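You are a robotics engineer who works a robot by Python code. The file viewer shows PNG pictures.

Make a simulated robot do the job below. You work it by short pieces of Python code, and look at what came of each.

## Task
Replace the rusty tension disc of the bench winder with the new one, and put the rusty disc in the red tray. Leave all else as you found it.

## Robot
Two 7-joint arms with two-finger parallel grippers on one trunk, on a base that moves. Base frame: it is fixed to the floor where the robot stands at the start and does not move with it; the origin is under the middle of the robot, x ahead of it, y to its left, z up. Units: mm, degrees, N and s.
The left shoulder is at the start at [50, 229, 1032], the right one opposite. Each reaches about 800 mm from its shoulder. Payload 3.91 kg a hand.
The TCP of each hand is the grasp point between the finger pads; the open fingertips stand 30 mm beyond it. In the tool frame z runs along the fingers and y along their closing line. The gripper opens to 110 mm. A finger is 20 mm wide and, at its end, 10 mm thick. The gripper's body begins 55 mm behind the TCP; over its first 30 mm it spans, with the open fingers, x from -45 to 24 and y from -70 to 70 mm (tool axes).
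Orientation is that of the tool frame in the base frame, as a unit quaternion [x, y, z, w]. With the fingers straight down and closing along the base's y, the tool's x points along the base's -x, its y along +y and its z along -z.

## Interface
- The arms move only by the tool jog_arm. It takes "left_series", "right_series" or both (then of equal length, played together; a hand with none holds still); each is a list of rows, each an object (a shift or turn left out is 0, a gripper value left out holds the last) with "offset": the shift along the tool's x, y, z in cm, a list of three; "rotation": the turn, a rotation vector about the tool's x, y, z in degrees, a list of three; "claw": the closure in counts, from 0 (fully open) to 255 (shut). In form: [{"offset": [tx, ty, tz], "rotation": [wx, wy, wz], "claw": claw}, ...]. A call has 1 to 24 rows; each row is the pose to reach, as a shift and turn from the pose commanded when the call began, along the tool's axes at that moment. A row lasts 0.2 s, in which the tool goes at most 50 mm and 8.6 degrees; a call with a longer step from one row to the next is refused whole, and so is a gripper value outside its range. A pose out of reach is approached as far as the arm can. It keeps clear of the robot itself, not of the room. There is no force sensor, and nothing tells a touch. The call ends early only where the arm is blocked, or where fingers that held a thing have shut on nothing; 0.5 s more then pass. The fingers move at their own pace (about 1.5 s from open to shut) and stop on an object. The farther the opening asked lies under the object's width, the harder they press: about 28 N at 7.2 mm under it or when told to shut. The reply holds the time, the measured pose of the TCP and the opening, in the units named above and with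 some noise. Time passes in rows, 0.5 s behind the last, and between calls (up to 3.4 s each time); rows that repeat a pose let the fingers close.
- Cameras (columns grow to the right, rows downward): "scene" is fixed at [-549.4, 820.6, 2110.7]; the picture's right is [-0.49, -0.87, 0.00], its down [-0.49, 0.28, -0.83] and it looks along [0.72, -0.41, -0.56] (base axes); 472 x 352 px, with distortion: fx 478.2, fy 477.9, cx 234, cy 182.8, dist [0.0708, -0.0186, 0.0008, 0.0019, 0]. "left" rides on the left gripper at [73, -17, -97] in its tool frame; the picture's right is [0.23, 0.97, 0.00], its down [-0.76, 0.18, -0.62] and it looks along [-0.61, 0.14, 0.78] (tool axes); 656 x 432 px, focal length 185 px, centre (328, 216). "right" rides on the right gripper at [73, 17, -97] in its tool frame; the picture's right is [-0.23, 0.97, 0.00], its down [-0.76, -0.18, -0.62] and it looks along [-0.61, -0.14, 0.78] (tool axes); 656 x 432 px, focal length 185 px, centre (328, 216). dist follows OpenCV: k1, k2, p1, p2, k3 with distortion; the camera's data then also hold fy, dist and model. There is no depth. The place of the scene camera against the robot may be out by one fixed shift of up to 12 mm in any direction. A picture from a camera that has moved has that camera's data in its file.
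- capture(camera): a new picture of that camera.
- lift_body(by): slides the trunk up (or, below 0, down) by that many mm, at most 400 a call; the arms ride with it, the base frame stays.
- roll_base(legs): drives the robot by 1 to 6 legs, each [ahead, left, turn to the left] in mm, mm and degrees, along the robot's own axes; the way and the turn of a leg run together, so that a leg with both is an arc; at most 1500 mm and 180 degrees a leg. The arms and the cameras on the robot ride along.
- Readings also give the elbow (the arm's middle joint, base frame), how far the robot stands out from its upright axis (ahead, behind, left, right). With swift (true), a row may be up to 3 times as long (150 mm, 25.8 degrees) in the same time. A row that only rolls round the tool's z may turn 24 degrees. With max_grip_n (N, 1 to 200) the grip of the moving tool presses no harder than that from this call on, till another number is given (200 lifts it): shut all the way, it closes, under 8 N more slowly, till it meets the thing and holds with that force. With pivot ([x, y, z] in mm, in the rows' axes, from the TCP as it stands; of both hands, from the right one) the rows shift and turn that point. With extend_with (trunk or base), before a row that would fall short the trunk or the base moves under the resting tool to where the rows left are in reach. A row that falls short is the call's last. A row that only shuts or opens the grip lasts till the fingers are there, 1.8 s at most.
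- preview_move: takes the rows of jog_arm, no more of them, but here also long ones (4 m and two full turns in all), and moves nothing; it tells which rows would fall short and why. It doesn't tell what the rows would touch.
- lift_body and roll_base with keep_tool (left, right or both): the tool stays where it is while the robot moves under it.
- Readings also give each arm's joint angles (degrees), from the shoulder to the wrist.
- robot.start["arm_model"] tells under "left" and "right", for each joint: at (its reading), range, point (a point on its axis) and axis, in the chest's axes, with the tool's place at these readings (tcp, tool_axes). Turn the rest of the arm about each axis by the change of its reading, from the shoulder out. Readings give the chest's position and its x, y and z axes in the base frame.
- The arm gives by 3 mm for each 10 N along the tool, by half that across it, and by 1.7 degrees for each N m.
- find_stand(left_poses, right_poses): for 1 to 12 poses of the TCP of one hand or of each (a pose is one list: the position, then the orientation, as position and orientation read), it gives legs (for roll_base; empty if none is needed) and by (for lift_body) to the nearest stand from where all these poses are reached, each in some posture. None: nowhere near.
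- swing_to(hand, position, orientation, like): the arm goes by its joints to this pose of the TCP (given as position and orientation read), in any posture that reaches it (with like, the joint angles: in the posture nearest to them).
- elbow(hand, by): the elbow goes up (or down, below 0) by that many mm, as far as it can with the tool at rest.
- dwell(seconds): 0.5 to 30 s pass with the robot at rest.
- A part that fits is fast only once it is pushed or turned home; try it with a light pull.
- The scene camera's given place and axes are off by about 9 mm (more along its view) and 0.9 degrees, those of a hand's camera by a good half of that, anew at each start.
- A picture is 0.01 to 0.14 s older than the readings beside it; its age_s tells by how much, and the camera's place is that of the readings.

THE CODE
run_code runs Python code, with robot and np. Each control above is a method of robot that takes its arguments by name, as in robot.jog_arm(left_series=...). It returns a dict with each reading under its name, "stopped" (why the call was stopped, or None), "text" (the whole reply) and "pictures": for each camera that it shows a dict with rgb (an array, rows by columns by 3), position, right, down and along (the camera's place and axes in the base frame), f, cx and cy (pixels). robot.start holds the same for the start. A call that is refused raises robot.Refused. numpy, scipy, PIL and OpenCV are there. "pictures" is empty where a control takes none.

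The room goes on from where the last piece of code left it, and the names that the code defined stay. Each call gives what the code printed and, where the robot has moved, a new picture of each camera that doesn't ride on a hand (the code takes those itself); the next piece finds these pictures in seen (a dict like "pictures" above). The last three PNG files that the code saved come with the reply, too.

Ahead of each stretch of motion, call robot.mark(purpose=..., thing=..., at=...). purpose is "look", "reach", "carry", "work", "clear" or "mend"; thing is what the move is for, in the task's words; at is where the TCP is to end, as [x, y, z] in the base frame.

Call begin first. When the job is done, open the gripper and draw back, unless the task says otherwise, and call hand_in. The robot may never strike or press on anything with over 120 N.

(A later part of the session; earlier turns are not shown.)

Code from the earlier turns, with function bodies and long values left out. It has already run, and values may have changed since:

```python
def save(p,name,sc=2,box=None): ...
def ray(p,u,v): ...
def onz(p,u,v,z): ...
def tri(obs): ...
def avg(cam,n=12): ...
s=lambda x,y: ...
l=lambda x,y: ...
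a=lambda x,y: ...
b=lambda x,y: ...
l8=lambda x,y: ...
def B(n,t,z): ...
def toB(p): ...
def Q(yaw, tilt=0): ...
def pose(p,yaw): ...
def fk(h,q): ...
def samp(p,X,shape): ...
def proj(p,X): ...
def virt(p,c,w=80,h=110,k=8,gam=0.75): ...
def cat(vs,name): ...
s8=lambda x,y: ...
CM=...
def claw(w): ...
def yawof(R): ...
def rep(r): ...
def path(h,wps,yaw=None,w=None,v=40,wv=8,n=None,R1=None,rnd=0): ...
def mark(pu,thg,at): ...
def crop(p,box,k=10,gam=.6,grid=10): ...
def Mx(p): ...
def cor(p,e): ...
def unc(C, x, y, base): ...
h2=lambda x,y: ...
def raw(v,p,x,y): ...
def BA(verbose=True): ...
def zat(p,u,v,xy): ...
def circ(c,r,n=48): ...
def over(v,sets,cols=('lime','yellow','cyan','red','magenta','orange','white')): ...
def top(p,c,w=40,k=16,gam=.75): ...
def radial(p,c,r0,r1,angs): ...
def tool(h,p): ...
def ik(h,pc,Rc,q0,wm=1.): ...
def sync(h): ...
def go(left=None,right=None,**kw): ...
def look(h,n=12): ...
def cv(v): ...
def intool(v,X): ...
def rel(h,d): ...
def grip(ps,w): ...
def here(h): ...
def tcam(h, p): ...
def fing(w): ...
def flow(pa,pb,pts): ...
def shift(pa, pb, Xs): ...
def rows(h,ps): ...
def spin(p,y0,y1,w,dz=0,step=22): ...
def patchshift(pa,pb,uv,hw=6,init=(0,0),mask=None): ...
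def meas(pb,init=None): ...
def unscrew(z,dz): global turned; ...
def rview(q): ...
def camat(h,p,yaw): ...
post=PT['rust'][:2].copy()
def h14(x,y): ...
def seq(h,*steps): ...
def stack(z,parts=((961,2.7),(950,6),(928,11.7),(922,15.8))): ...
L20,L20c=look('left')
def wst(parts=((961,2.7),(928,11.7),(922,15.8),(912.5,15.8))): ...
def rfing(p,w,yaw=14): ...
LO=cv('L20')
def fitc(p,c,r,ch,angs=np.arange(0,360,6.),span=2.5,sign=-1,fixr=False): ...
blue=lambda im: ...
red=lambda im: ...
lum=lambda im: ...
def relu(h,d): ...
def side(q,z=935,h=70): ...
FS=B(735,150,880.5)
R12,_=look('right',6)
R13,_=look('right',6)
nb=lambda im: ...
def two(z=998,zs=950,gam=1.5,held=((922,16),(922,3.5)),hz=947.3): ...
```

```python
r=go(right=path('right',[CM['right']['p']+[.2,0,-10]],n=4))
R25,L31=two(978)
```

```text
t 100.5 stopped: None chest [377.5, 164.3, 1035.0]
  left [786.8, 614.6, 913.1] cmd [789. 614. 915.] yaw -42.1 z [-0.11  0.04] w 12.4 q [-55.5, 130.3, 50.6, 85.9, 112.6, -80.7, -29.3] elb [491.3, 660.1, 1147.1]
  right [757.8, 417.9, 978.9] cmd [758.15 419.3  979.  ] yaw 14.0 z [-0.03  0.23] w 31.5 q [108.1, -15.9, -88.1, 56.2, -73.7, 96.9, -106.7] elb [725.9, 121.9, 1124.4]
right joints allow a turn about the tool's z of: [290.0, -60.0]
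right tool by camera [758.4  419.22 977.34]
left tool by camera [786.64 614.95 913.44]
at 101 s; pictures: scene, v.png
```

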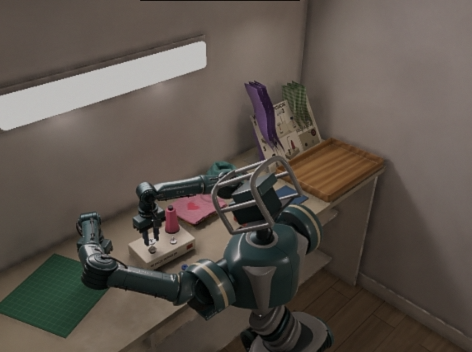

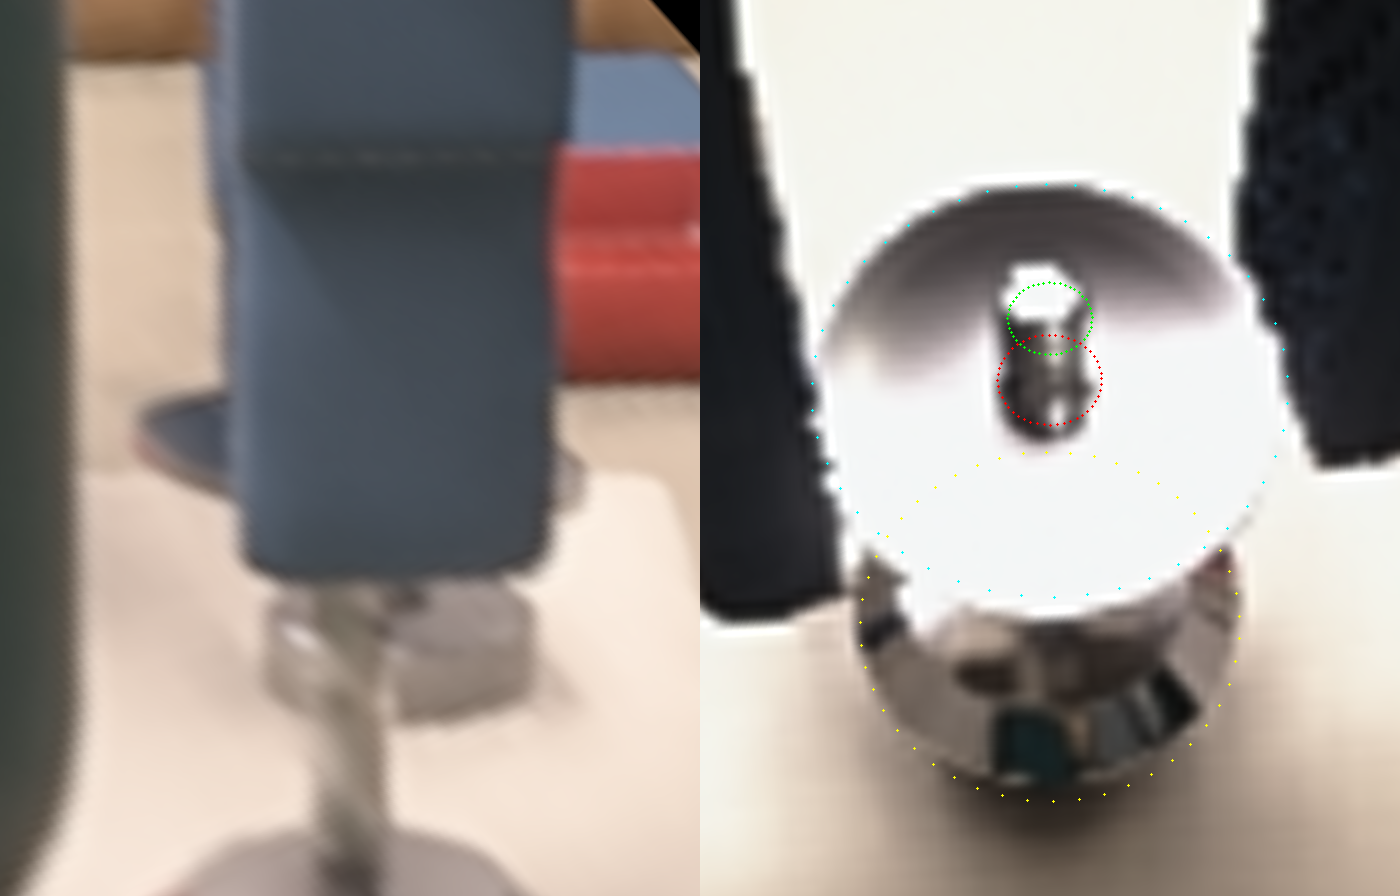

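```python
DP=np.array([758.9,419.4,950.3])
r=go(right=path('right',[DP],v=7))
R26,L32=two(949.5,zs=925)
import shutil;shutil.copy('v.png','v0.png')
mark('clear','new tension disc',DP+[0,0,52])
r=go(right=[(DP,Q(14),claw(42))]+seq('right',lambda:[(DP,Q(14),claw(42))],lambda:path('right',[DP+[0,0,52]],n=3))[1:])
R27,L33=two(1002,zs=930,held=())
```

```text
t 101.9 stopped: None chest [377.3, 164.3, 1035.1]
  left [786.6, 614.6, 913.3] cmd [789. 614. 915.] yaw -42.1 z [-0.11  0.04] w 12.4 q [-55.5, 130.3, 50.6, 85.9, 112.6, -80.7, -29.3] elb [491.3, 660.1, 1147.1]
  right [760.0, 419.4, 949.3] cmd [758.9 419.4 950.3] yaw 14.0 z [-0.03  0.23] w 31.5 q [105.4, -15.3, -89.9, 58.5, -75.2, 94.2, -105.7] elb [729.4, 118.2, 1114.1]
right joints allow a turn about the tool's z of: [280.0, -60.0]
right tool by camera [759.38 419.29 949.61]
left tool by camera [786.47 614.96 913.66]
t 103.4 stopped: None chest [377.5, 164.3, 1035.0]
  left [786.8, 614.5, 913.1] cmd [789. 614. 915.] yaw -42.1 z [-0.11  0.04] w 12.4 q [-55.5, 130.3, 50.6, 85.9, 112.6, -80.7, -29.3] elb [491.3, 660.1, 1147.1]
  right [760.5, 416.7, 1000.8] cmd [ 758.9  419.4 1002.3] yaw 14.0 z [-0.04  0.34] w 41.5 q [110.2, -16.2, -86.5, 53.9, -72.8, 99.3, -108.0] elb [719.9, 122.8, 1137.0]
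right joints allow a turn about the tool's z of: [280.0, -60.0]
right tool by camera [ 760.31  416.16 1000.  ]
left tool by camera [786.64 614.86 913.54]
at 103 s; pictures: scene, v0.png, v.png
```

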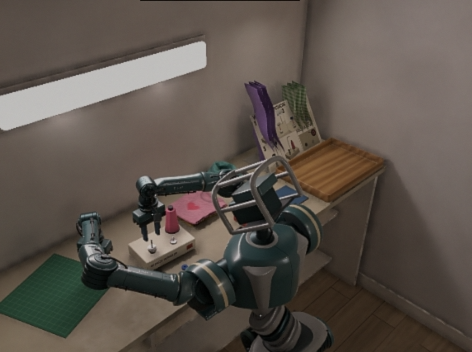

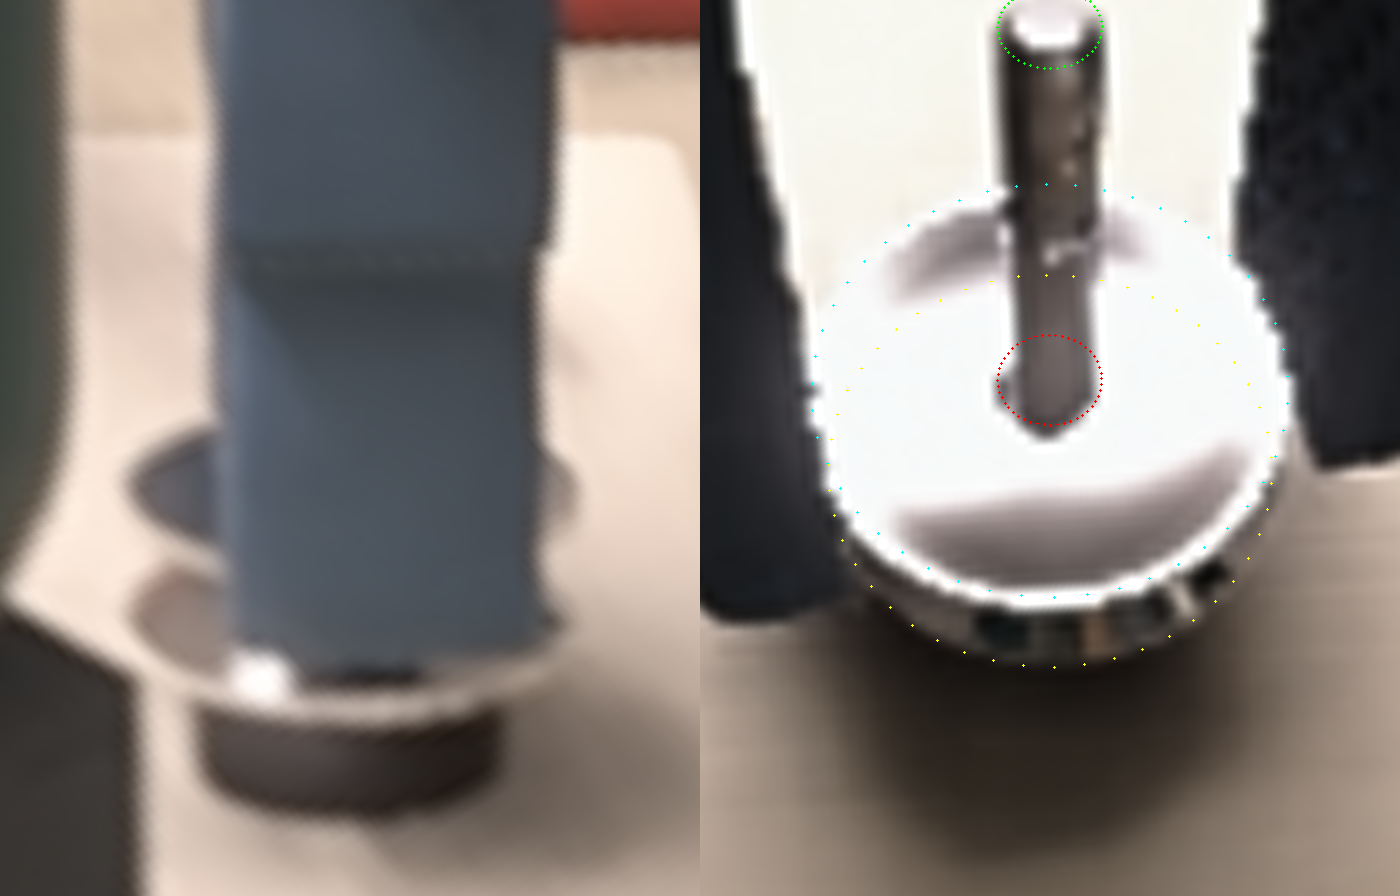

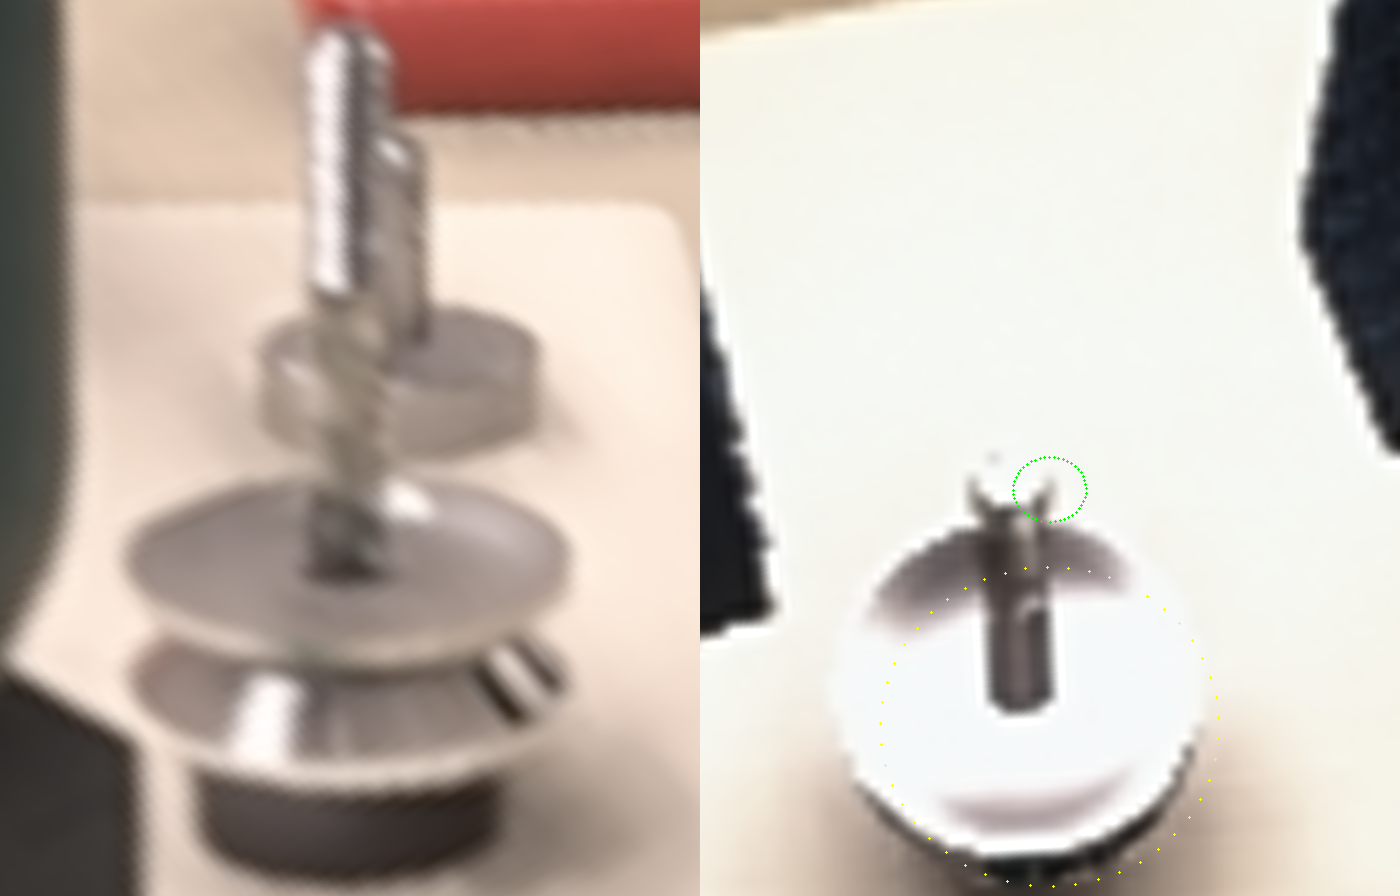

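```python
mark('reach','blue washer of the bench winder',FS+[0,0,2])
r=go(right=seq('right',lambda:path('right',[[*FS[:2],1003],FS+[0,0,16]],rnd=70,v=36,w=38),lambda:path('right',[FS+[0,0,2.2]],n=3)))
R28,_=look('right');T28=tcam('right',R28)
for z in(-24,-25.6,-27):print(fitc(T28,[0,0,z],12,blue),fitc(tcam('right',R12),[0,0,z],12,blue),fitc(tcam('right',R13),[0,0,z],12,blue))
cat([over(virt(q,[0,0,-30],60,60,11),stack(953.6,((928,12),(928,3.5)))) for q in(tcam('right',R12),T28)],'v.png')
```

```text
t 105.9 stopped: None chest [376.2, 163.6, 1033.7]
  left [786.7, 614.6, 913.1] cmd [789. 614. 915.] yaw -42.1 z [-0.11  0.04] w 12.4 q [-55.4, 130.3, 50.6, 85.9, 112.6, -80.8, -29.3] elb [492.4, 663.2, 1142.6]
  right [674.7, 330.6, 882.9] cmd [673.46 330.43 882.7 ] yaw 14.0 z [-0.03  0.23] w 38.4 q [103.1, 0.1, -94.7, 99.6, -77.8, 83.2, -81.9] elb [767.7, 46.1, 1102.6]
right joints allow a turn about the tool's z of: [290.0, -90.0]
right tool by camera [675.5  330.21 881.07]
(array([ -3.31,   0.9 , -24.  ]), np.float64(11.7), 0.09) (array([ -1.1 ,   0.22, -24.  ]), np.float64(11.7), 0.17) (array([ -0.18,  -0.51, -24.  ]), np.float64(11.94), 0.11)
(array([ -2.43,   0.65, -25.6 ]), np.float64(11.87), 0.11) (array([ -0.2 ,  -0.04, -25.6 ]), np.float64(11.86), 0.14) (array([  0.72,  -0.77, -25.6 ]), np.float64(12.09), 0.11)
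(array([ -1.67,   0.42, -27.  ]), np.float64(11.99), 0.11) (array([  0.57,  -0.26, -27.  ]), np.float64(12.0), 0.15) (array([  1.53,  -0.98, -27.  ]), np.float64(12.25), 0.12)
at 106 s; pictures: scene, v.png
```

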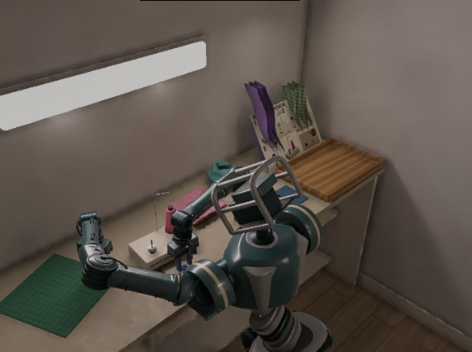

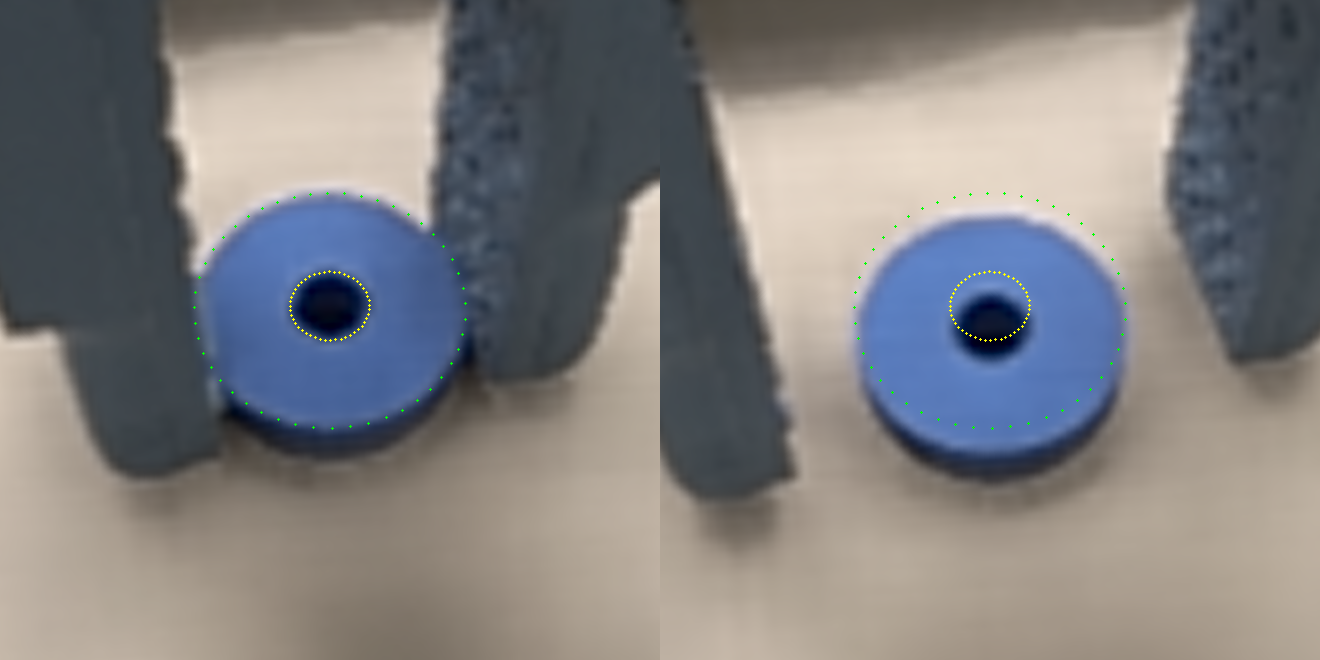

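```python
p=relu('right',[-1.5,.3,-.7])
r=go(right=grip(path('right',[p],n=1),0),max_grip_n=14)
R29,_=look('right');T29=tcam('right',R29)
for z in(-24,-25.6,-27):print(fitc(T29,[0,0,z],12,blue))
assert 22<r['right_gripper_width']<25
mark('carry','blue washer of the bench winder',[*post,954])
AP=np.array([758.8,420.0,997.5])
r=go(right=seq('right',lambda:path('right',[[*FS[:2],1000],[*AP[:2],1020],AP+[0,0,8]],rnd=50,v=34),lambda:path('right',[AP],n=3)))
R30,L34=two(997,gam=.8,held=((928,12),(928,3.5)),hz=953.6)
print(fitc(tcam('right',R30),[0,0,-25.6],12,blue,angs=np.arange(-100,100,6.)))
```

```text
t 106.9 stopped: None chest [376.2, 163.6, 1033.7]
  left [786.7, 614.5, 913.2] cmd [789. 614. 915.] yaw -42.1 z [-0.11  0.04] w 12.4 q [-55.4, 130.3, 50.6, 85.9, 112.6, -80.8, -29.3] elb [492.4, 663.2, 1142.6]
  right [672.3, 328.3, 881.2] cmd [671.93 330.36 882.  ] yaw 14.1 z [-0.01  0.11] w 23.4 q [103.1, 0.2, -94.7, 100.1, -77.9, 83.1, -81.5] elb [770.4, 44.2, 1103.4]
right joints allow a turn about the tool's z of: [290.0, -90.0]
right tool by camera [672.31 329.7  880.08]
(array([ -0.07,   0.12, -24.  ]), np.float64(11.89), 0.11)
(array([  0.82,  -0.14, -25.6 ]), np.float64(12.05), 0.11)
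(array([  1.61,  -0.36, -27.  ]), np.float64(12.18), 0.12)
t 109.4 stopped: None chest [376.3, 163.6, 1033.7]
  left [786.8, 614.6, 913.1] cmd [789. 614. 915.] yaw -42.1 z [-0.11  0.04] w 12.4 q [-55.4, 130.3, 50.6, 85.9, 112.6, -80.8, -29.3] elb [492.4, 663.2, 1142.6]
  right [759.5, 420.2, 995.6] cmd [758.8 420.  997.5] yaw 14.1 z [-0.01  0.11] w 23.6 q [110.1, -16.9, -87.2, 53.1, -72.6, 98.7, -108.3] elb [719.6, 126.1, 1135.6]
right joints allow a turn about the tool's z of: [280.0, -60.0]
right tool by camera [759.39 420.32 996.54]
left tool by camera [786.64 614.95 913.44]
(array([  1.42,  -0.43, -25.6 ]), np.float64(11.64), 0.11)
at 109 s; pictures: scene, v.png
```

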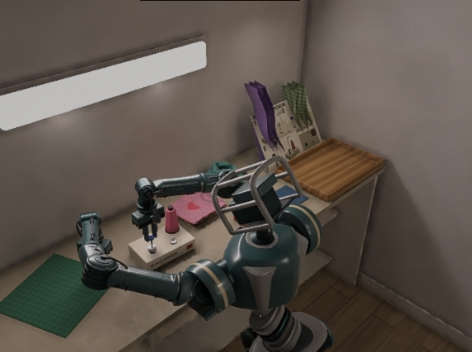

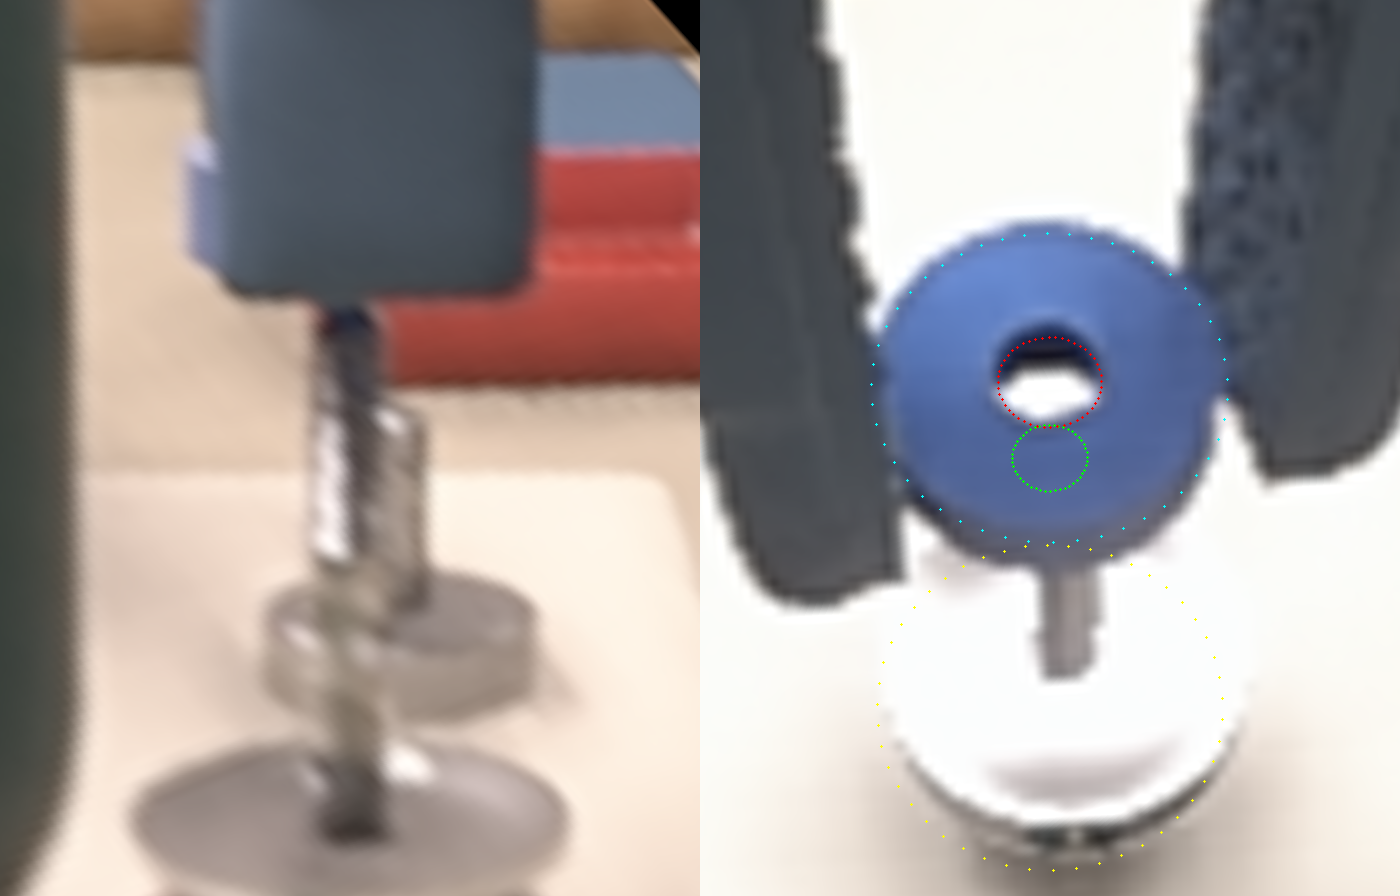

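```python
r=go(right=path('right',[CM['right']['p']+[.5,-1.3,-1.5]],n=1))
R31,L35=two(994.5,gam=.8,held=((928,12),(928,3.5)),hz=953.6)
```

```text
t 109.9 stopped: None chest [376.3, 163.6, 1033.7]
  left [786.8, 614.5, 913.1] cmd [789. 614. 915.] yaw -42.1 z [-0.11  0.04] w 12.4 q [-55.4, 130.3, 50.6, 85.9, 112.6, -80.8, -29.3] elb [492.4, 663.2, 1142.6]
  right [759.8, 418.7, 995.7] cmd [759.3 418.7 996. ] yaw 14.1 z [-0.01  0.11] w 23.6 q [110.0, -16.5, -87.2, 53.7, -72.6, 98.6, -108.0] elb [720.0, 124.4, 1134.7]
right joints allow a turn about the tool's z of: [280.0, -60.0]
right tool by camera [759.77 418.   995.05]
left tool by camera [786.64 614.86 913.54]
at 110 s; pictures: scene, v.png
```

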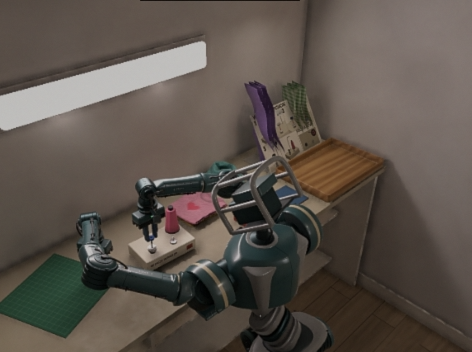

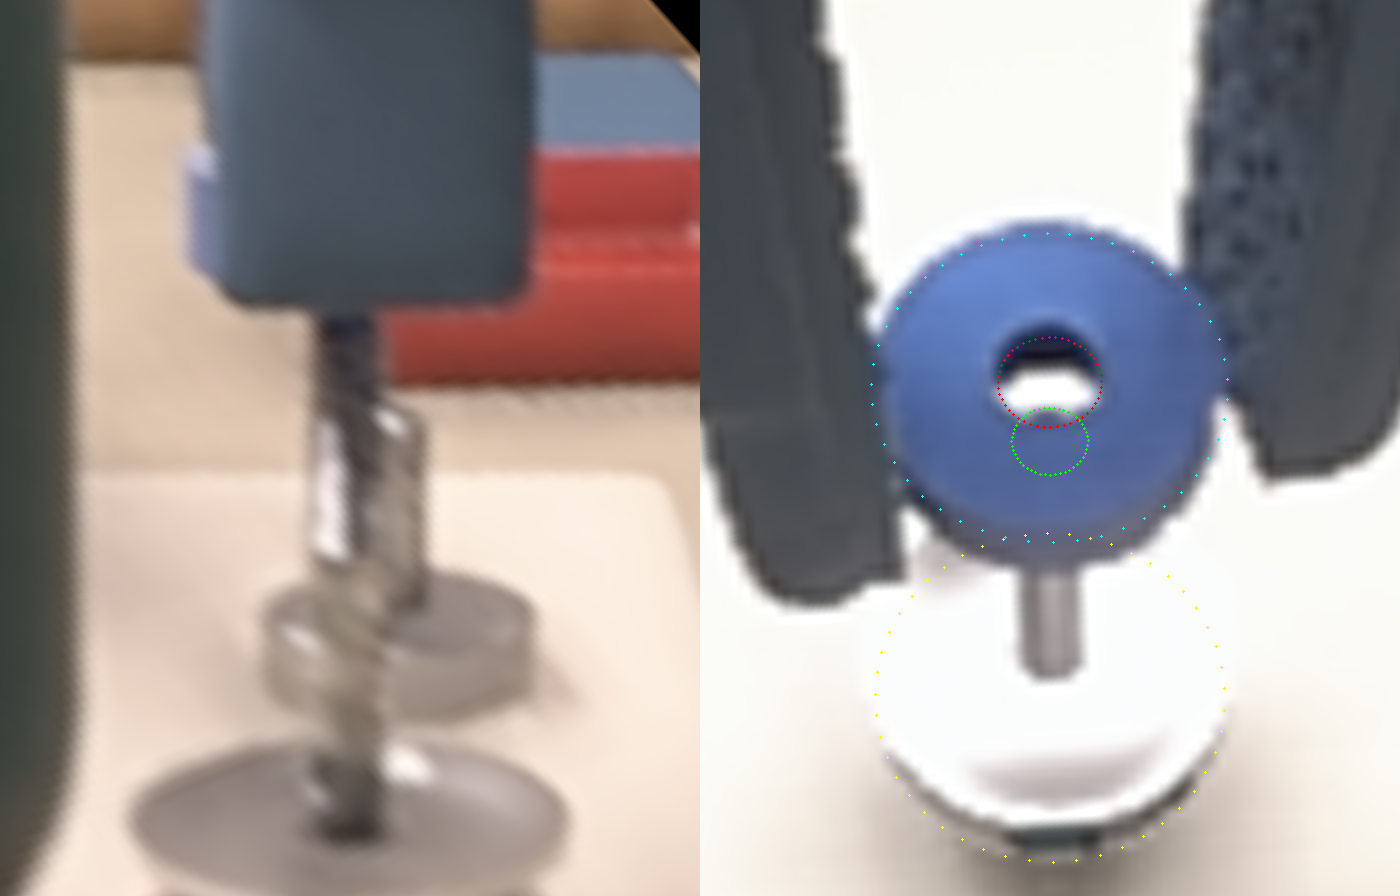

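```python
r=go(right=path('right',[CM['right']['p']+[0,0,-8]],n=5))
R32,L36=two(987,gam=.8,held=((928,12),(928,3.5)),hz=953.6)
```

```text
t 111.2 stopped: None chest [376.3, 163.6, 1033.6]
  left [786.8, 614.6, 913.1] cmd [789. 614. 915.] yaw -42.1 z [-0.11  0.04] w 12.4 q [-55.4, 130.3, 50.6, 85.9, 112.6, -80.8, -29.3] elb [492.4, 663.2, 1142.6]
  right [760.5, 417.8, 986.7] cmd [759.3 418.7 988. ] yaw 14.1 z [-0.01  0.11] w 23.6 q [109.2, -16.1, -87.7, 55.1, -73.0, 97.7, -107.5] elb [722.4, 121.4, 1128.8]
right joints allow a turn about the tool's z of: [280.0, -60.0]
right tool by camera [759.05 418.   986.53]
left tool by camera [786.54 614.96 913.44]
at 111 s; pictures: scene, v.png
```

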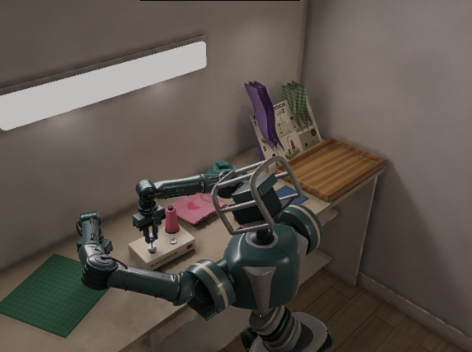

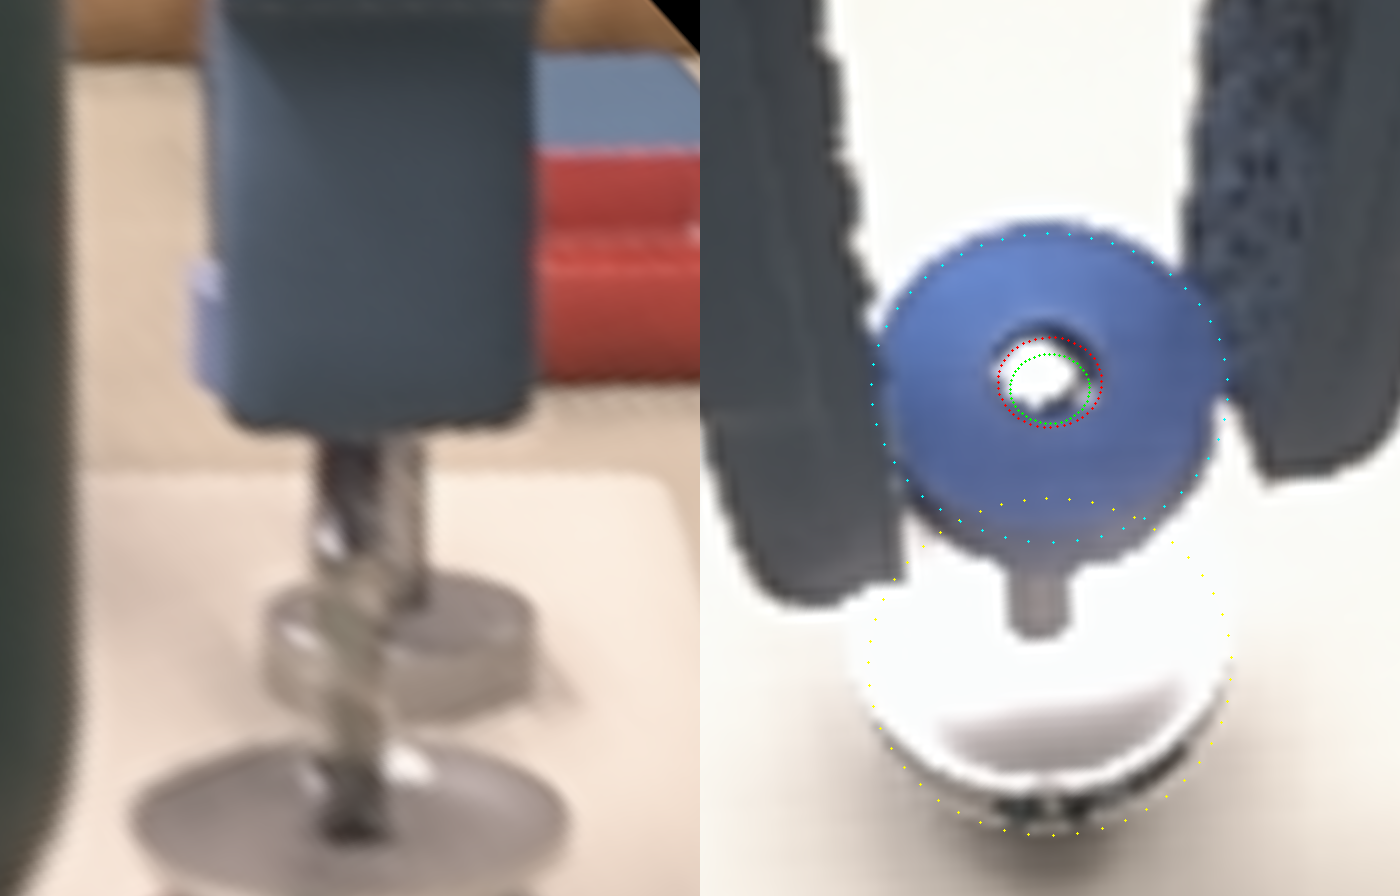

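```python
FP2=np.array([759.3,419.5,953.6])
r=go(right=path('right',[FP2],v=7))
R33,L37=two(953,zs=928,gam=.8,held=((928,12),(928,3.5)),hz=953.6)
RW=np.array([689,215,925.])
for y in (10,14,18): print(y,proj(camat('right',RW,y),[[*post,z] for z in(905,935,960,990)]).round().tolist())
```

```text
t 112.8 stopped: None chest [376.3, 163.6, 1033.7]
  left [786.7, 614.6, 913.1] cmd [789. 614. 915.] yaw -42.1 z [-0.11  0.04] w 12.4 q [-55.4, 130.3, 50.6, 85.9, 112.6, -80.8, -29.3] elb [492.4, 663.2, 1142.6]
  right [757.6, 417.8, 953.4] cmd [759.3 419.5 953.6] yaw 14.1 z [-0.01  0.11] w 23.6 q [106.0, -15.3, -89.8, 58.2, -74.7, 94.5, -106.0] elb [730.4, 120.3, 1116.2]
right joints allow a turn about the tool's z of: [280.0, -60.0]
right tool by camera [759.5  419.18 953.67]
left tool by camera [786.54 614.95 913.55]
10 [[548.0, 246.0], [582.0, 274.0], [620.0, 306.0], [684.0, 359.0]]
14 [[532.0, 255.0], [562.0, 284.0], [595.0, 314.0], [648.0, 365.0]]
18 [[517.0, 264.0], [543.0, 292.0], [571.0, 322.0], [616.0, 370.0]]
at 113 s; pictures: scene, v.png
```

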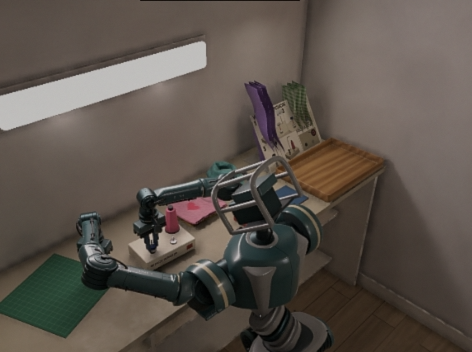

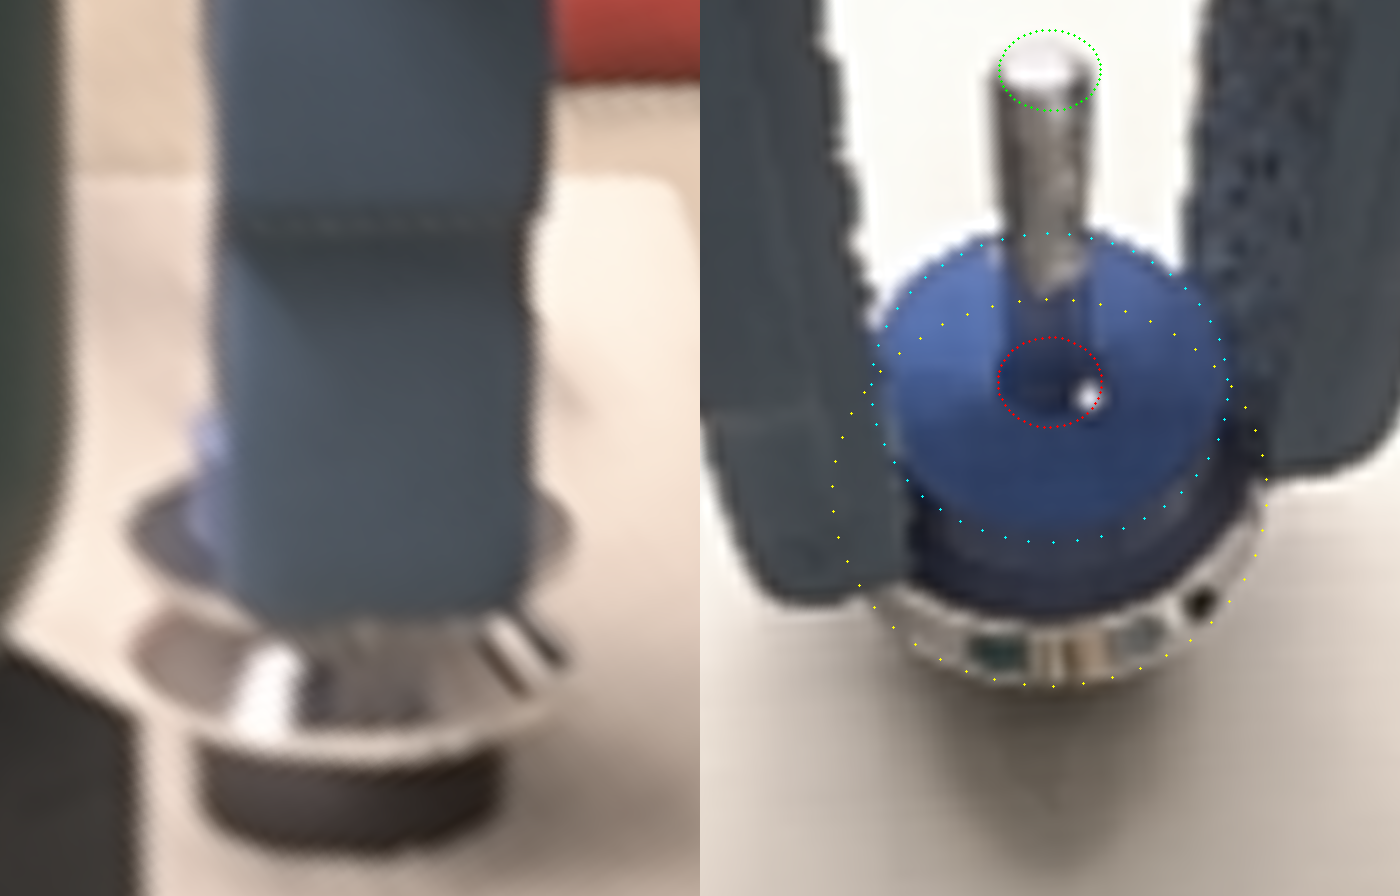

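```python
mark('clear','blue washer of the bench winder',RW)
r=go(right=seq('right',lambda:[(FP2,Q(14),claw(40))],lambda:path('right',[FP2+[0,0,48]],n=3)))
L38,_=look('left',8)
cat([side(L20,940,70),side(L38,940,70)],'w.png')
mark('carry','spring of the bench winder',[*post,965])
SA=np.array([760.5,418.5,1005.])
pr=path('right',[[740,370,1012],[700,250,1000],RW],rnd=60,v=36)
pl=here('left')*2+seq('left',lambda:path('left',[[778,540,1018],[*SA[:2],1020],SA+[0,0,6]],rnd=50,v=30),lambda:path('left',[SA],n=2))
r=go(left=pl,right=pr)
def twoL(z,zs=955,held=(),gam=.8):
    q,_=look('left');Tq=tcam('left',q);qr_,qc=look('right')
    cat([over(virt(qc,[*post,zs],50,64,14),wst()),over(virt(Tq,[0,0,-40],50,64,14,gam=gam),stack(z,((960.5,2.7),(928,12)))+stack(0,held))],'v.png');return q,qr_
L39,R34=twoL(1004,held=((-14.3,6.2),(-36.3,6.2)))
```

```text
t 114.3 stopped: None chest [376.3, 163.7, 1033.6]
  left [786.8, 614.6, 913.1] cmd [789. 614. 915.] yaw -42.1 z [-0.11  0.04] w 12.4 q [-55.4, 130.3, 50.6, 85.9, 112.6, -80.8, -29.3] elb [492.4, 663.2, 1142.6]
  right [760.5, 421.2, 1002.4] cmd [ 759.3  419.5 1001.6] yaw 14.1 z [-0.01  0.11] w 40.4 q [110.5, -17.4, -86.6, 51.9, -72.6, 99.5, -108.7] elb [717.2, 128.4, 1135.5]
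right joints allow a turn about the tool's z of: [270.0, -60.0]
left tool by camera [786.63 614.95 913.44]
t 117.4 stopped: None chest [376.3, 163.7, 1033.4]
  left [759.7, 418.8, 1002.7] cmd [ 760.5  418.5 1005. ] yaw -42.1 z [0. 0.] w 12.5 q [-44.5, 146.1, 59.5, 100.3, 125.8, -83.3, -2.0] elb [519.2, 598.6, 1217.4]
  right [689.3, 215.4, 924.3] cmd [689. 215. 925.] yaw 14.1 z [-0.01  0.11] w 40.4 q [105.6, 22.0, -88.8, 119.2, -74.0, 88.9, -82.9] elb [781.2, -70.9, 1113.7]
left joints allow a turn about the tool's z of: [180.0, -170.0]
right joints allow a turn about the tool's z of: [320.0, -90.0]
left tool by camera [ 760.73  418.58 1002.64]
right tool by camera [689.34 216.67 922.7 ]
at 117 s; pictures: scene, w.png, v.png
```

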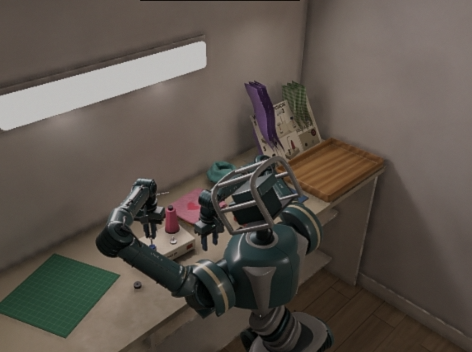

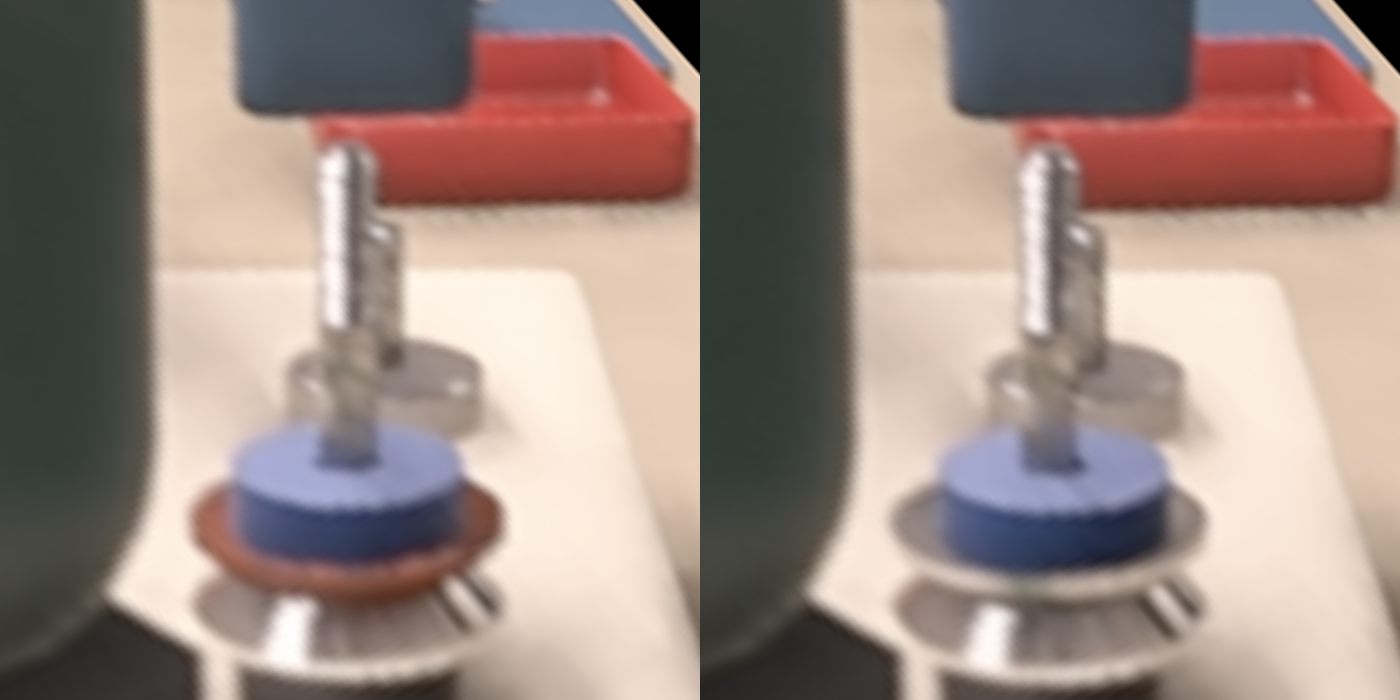

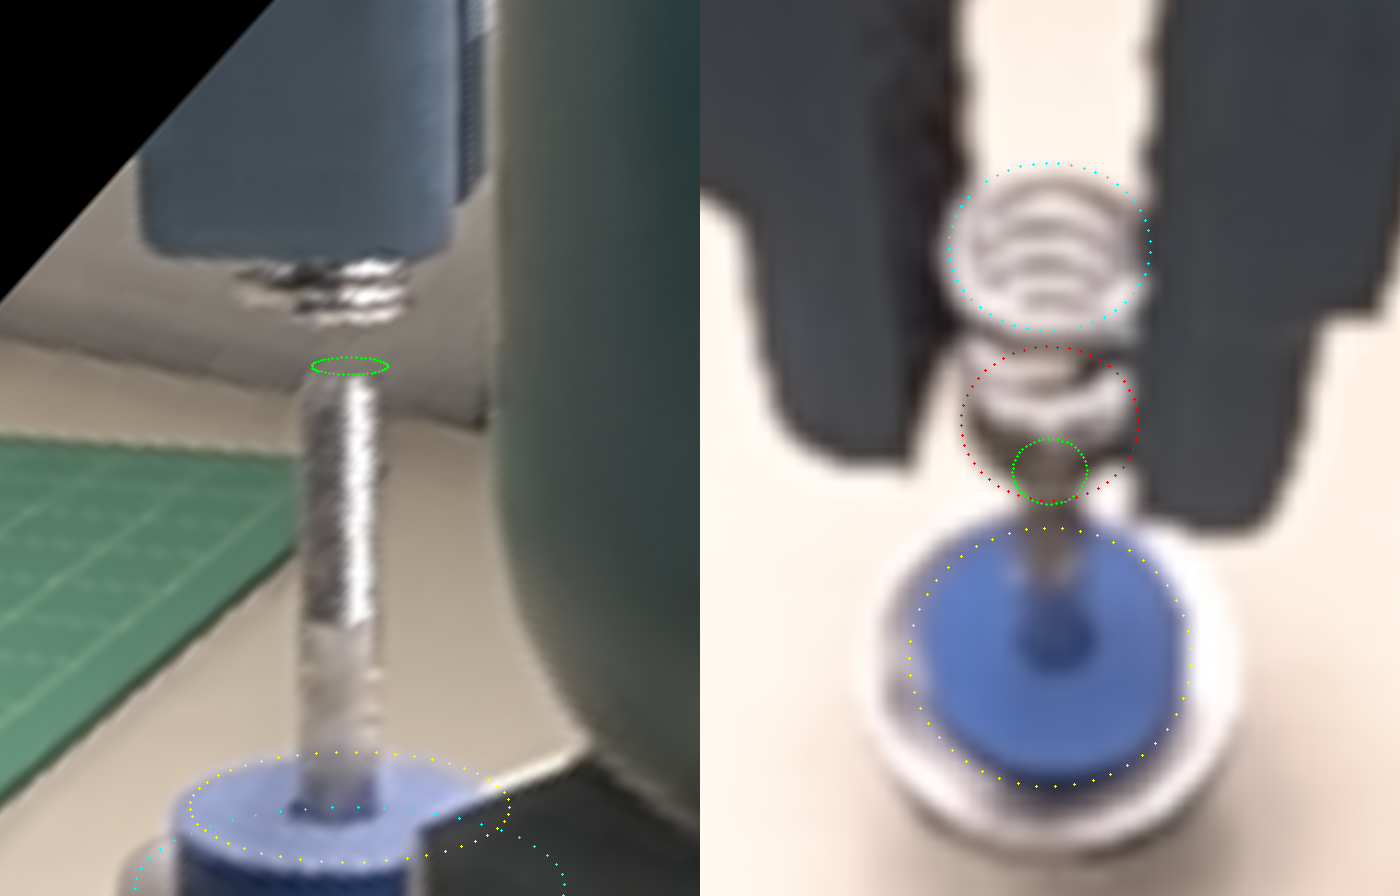

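```python
p=CM['left']['p']+[.8,-1.0,0]
r=go(left=seq('left',lambda:path('left',[p+[0,0,-.5]],n=1),lambda:path('left',[p+[0,0,-8]],n=4)))
L40,R35=twoL(995,held=((-14.3,6.2),(-36.3,6.2)))
```

```text
t 118.5 stopped: None chest [376.3, 163.6, 1033.4]
  left [759.3, 417.8, 996.4] cmd [761.3 417.5 997. ] yaw -41.9 z [-0.11  0.04] w 12.4 q [-45.0, 146.3, 59.2, 100.8, 125.4, -82.3, -1.6] elb [525.7, 596.9, 1215.0]
  right [689.3, 215.4, 924.3] cmd [689. 215. 925.] yaw 14.1 z [-0.01  0.11] w 40.4 q [105.6, 22.0, -88.8, 119.2, -74.0, 88.9, -82.9] elb [781.2, -70.9, 1113.7]
left joints allow a turn about the tool's z of: [180.0, -170.0]
left tool by camera [761.52 417.99 995.86]
right tool by camera [689.32 216.69 922.69]
at 119 s; pictures: scene, v.png
```

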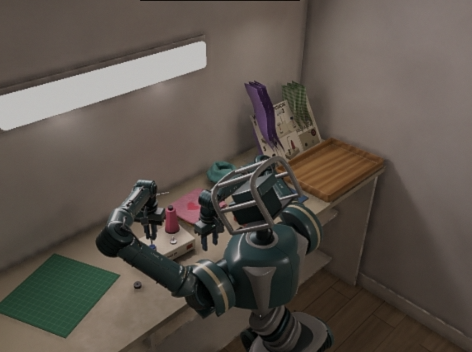

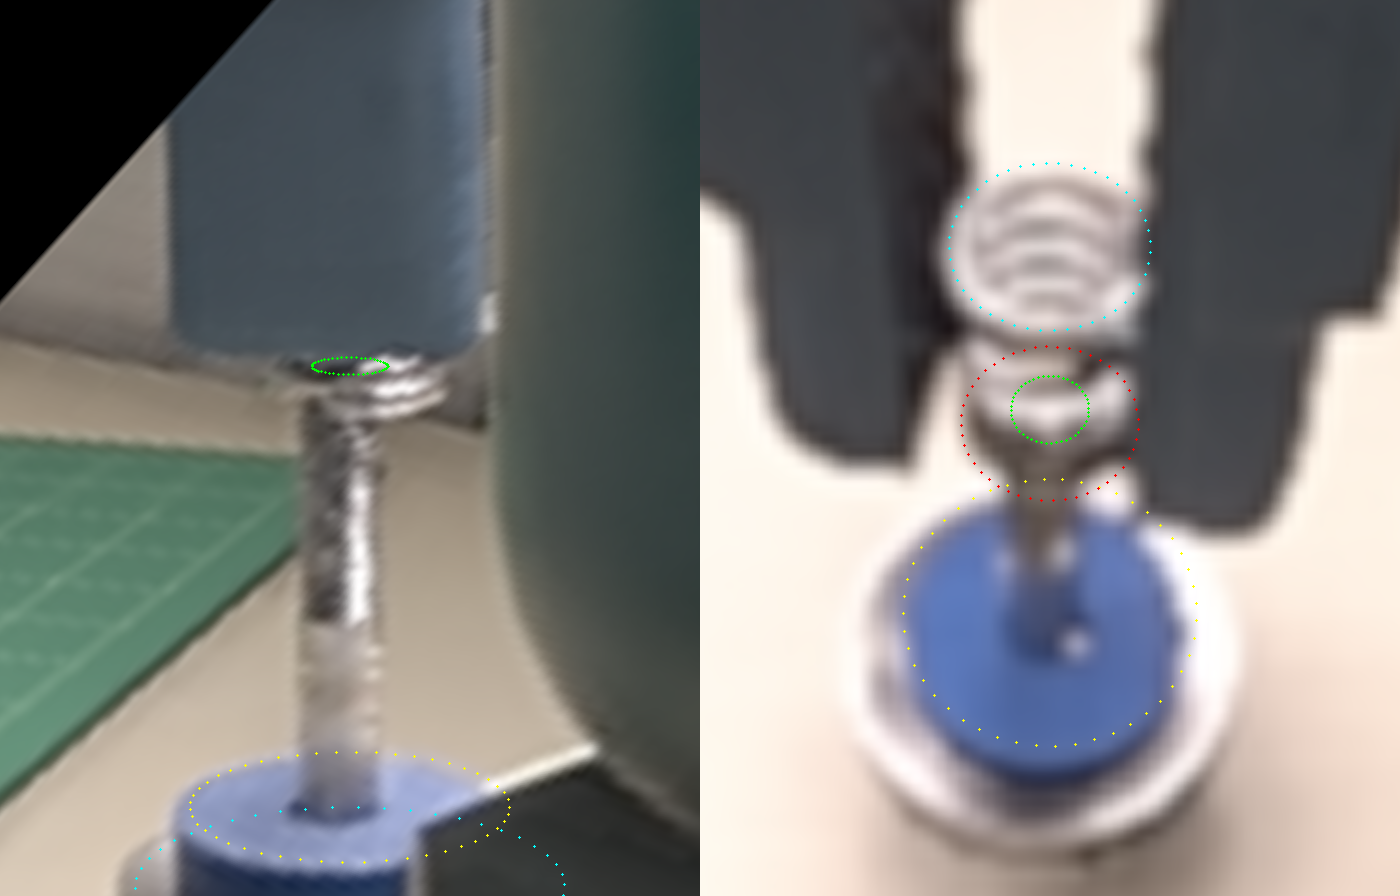

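```python
SP2=np.array([760.8,417.9,966.0])
r=go(left=path('left',[SP2],v=7))
L41,R36=twoL(965,zs=945,held=((-14.3,6.2),(-36.3,6.2)))
```

```text
t 120.2 stopped: None chest [376.3, 163.7, 1033.3]
  left [761.6, 419.1, 964.0] cmd [760.8 417.9 966. ] yaw -41.9 z [0. 0.] w 12.5 q [-47.3, 146.0, 57.2, 103.2, 122.8, -78.2, -0.5] elb [530.2, 600.6, 1211.2]
  right [689.4, 215.4, 924.3] cmd [689. 215. 925.] yaw 14.1 z [-0.01  0.11] w 40.4 q [105.6, 22.0, -88.7, 119.2, -73.9, 88.9, -82.9] elb [781.2, -70.9, 1113.7]
left joints allow a turn about the tool's z of: [180.0, -170.0]
left tool by camera [761.93 417.86 965.36]
right tool by camera [689.32 216.68 922.69]
at 120 s; pictures: scene, v.png
```

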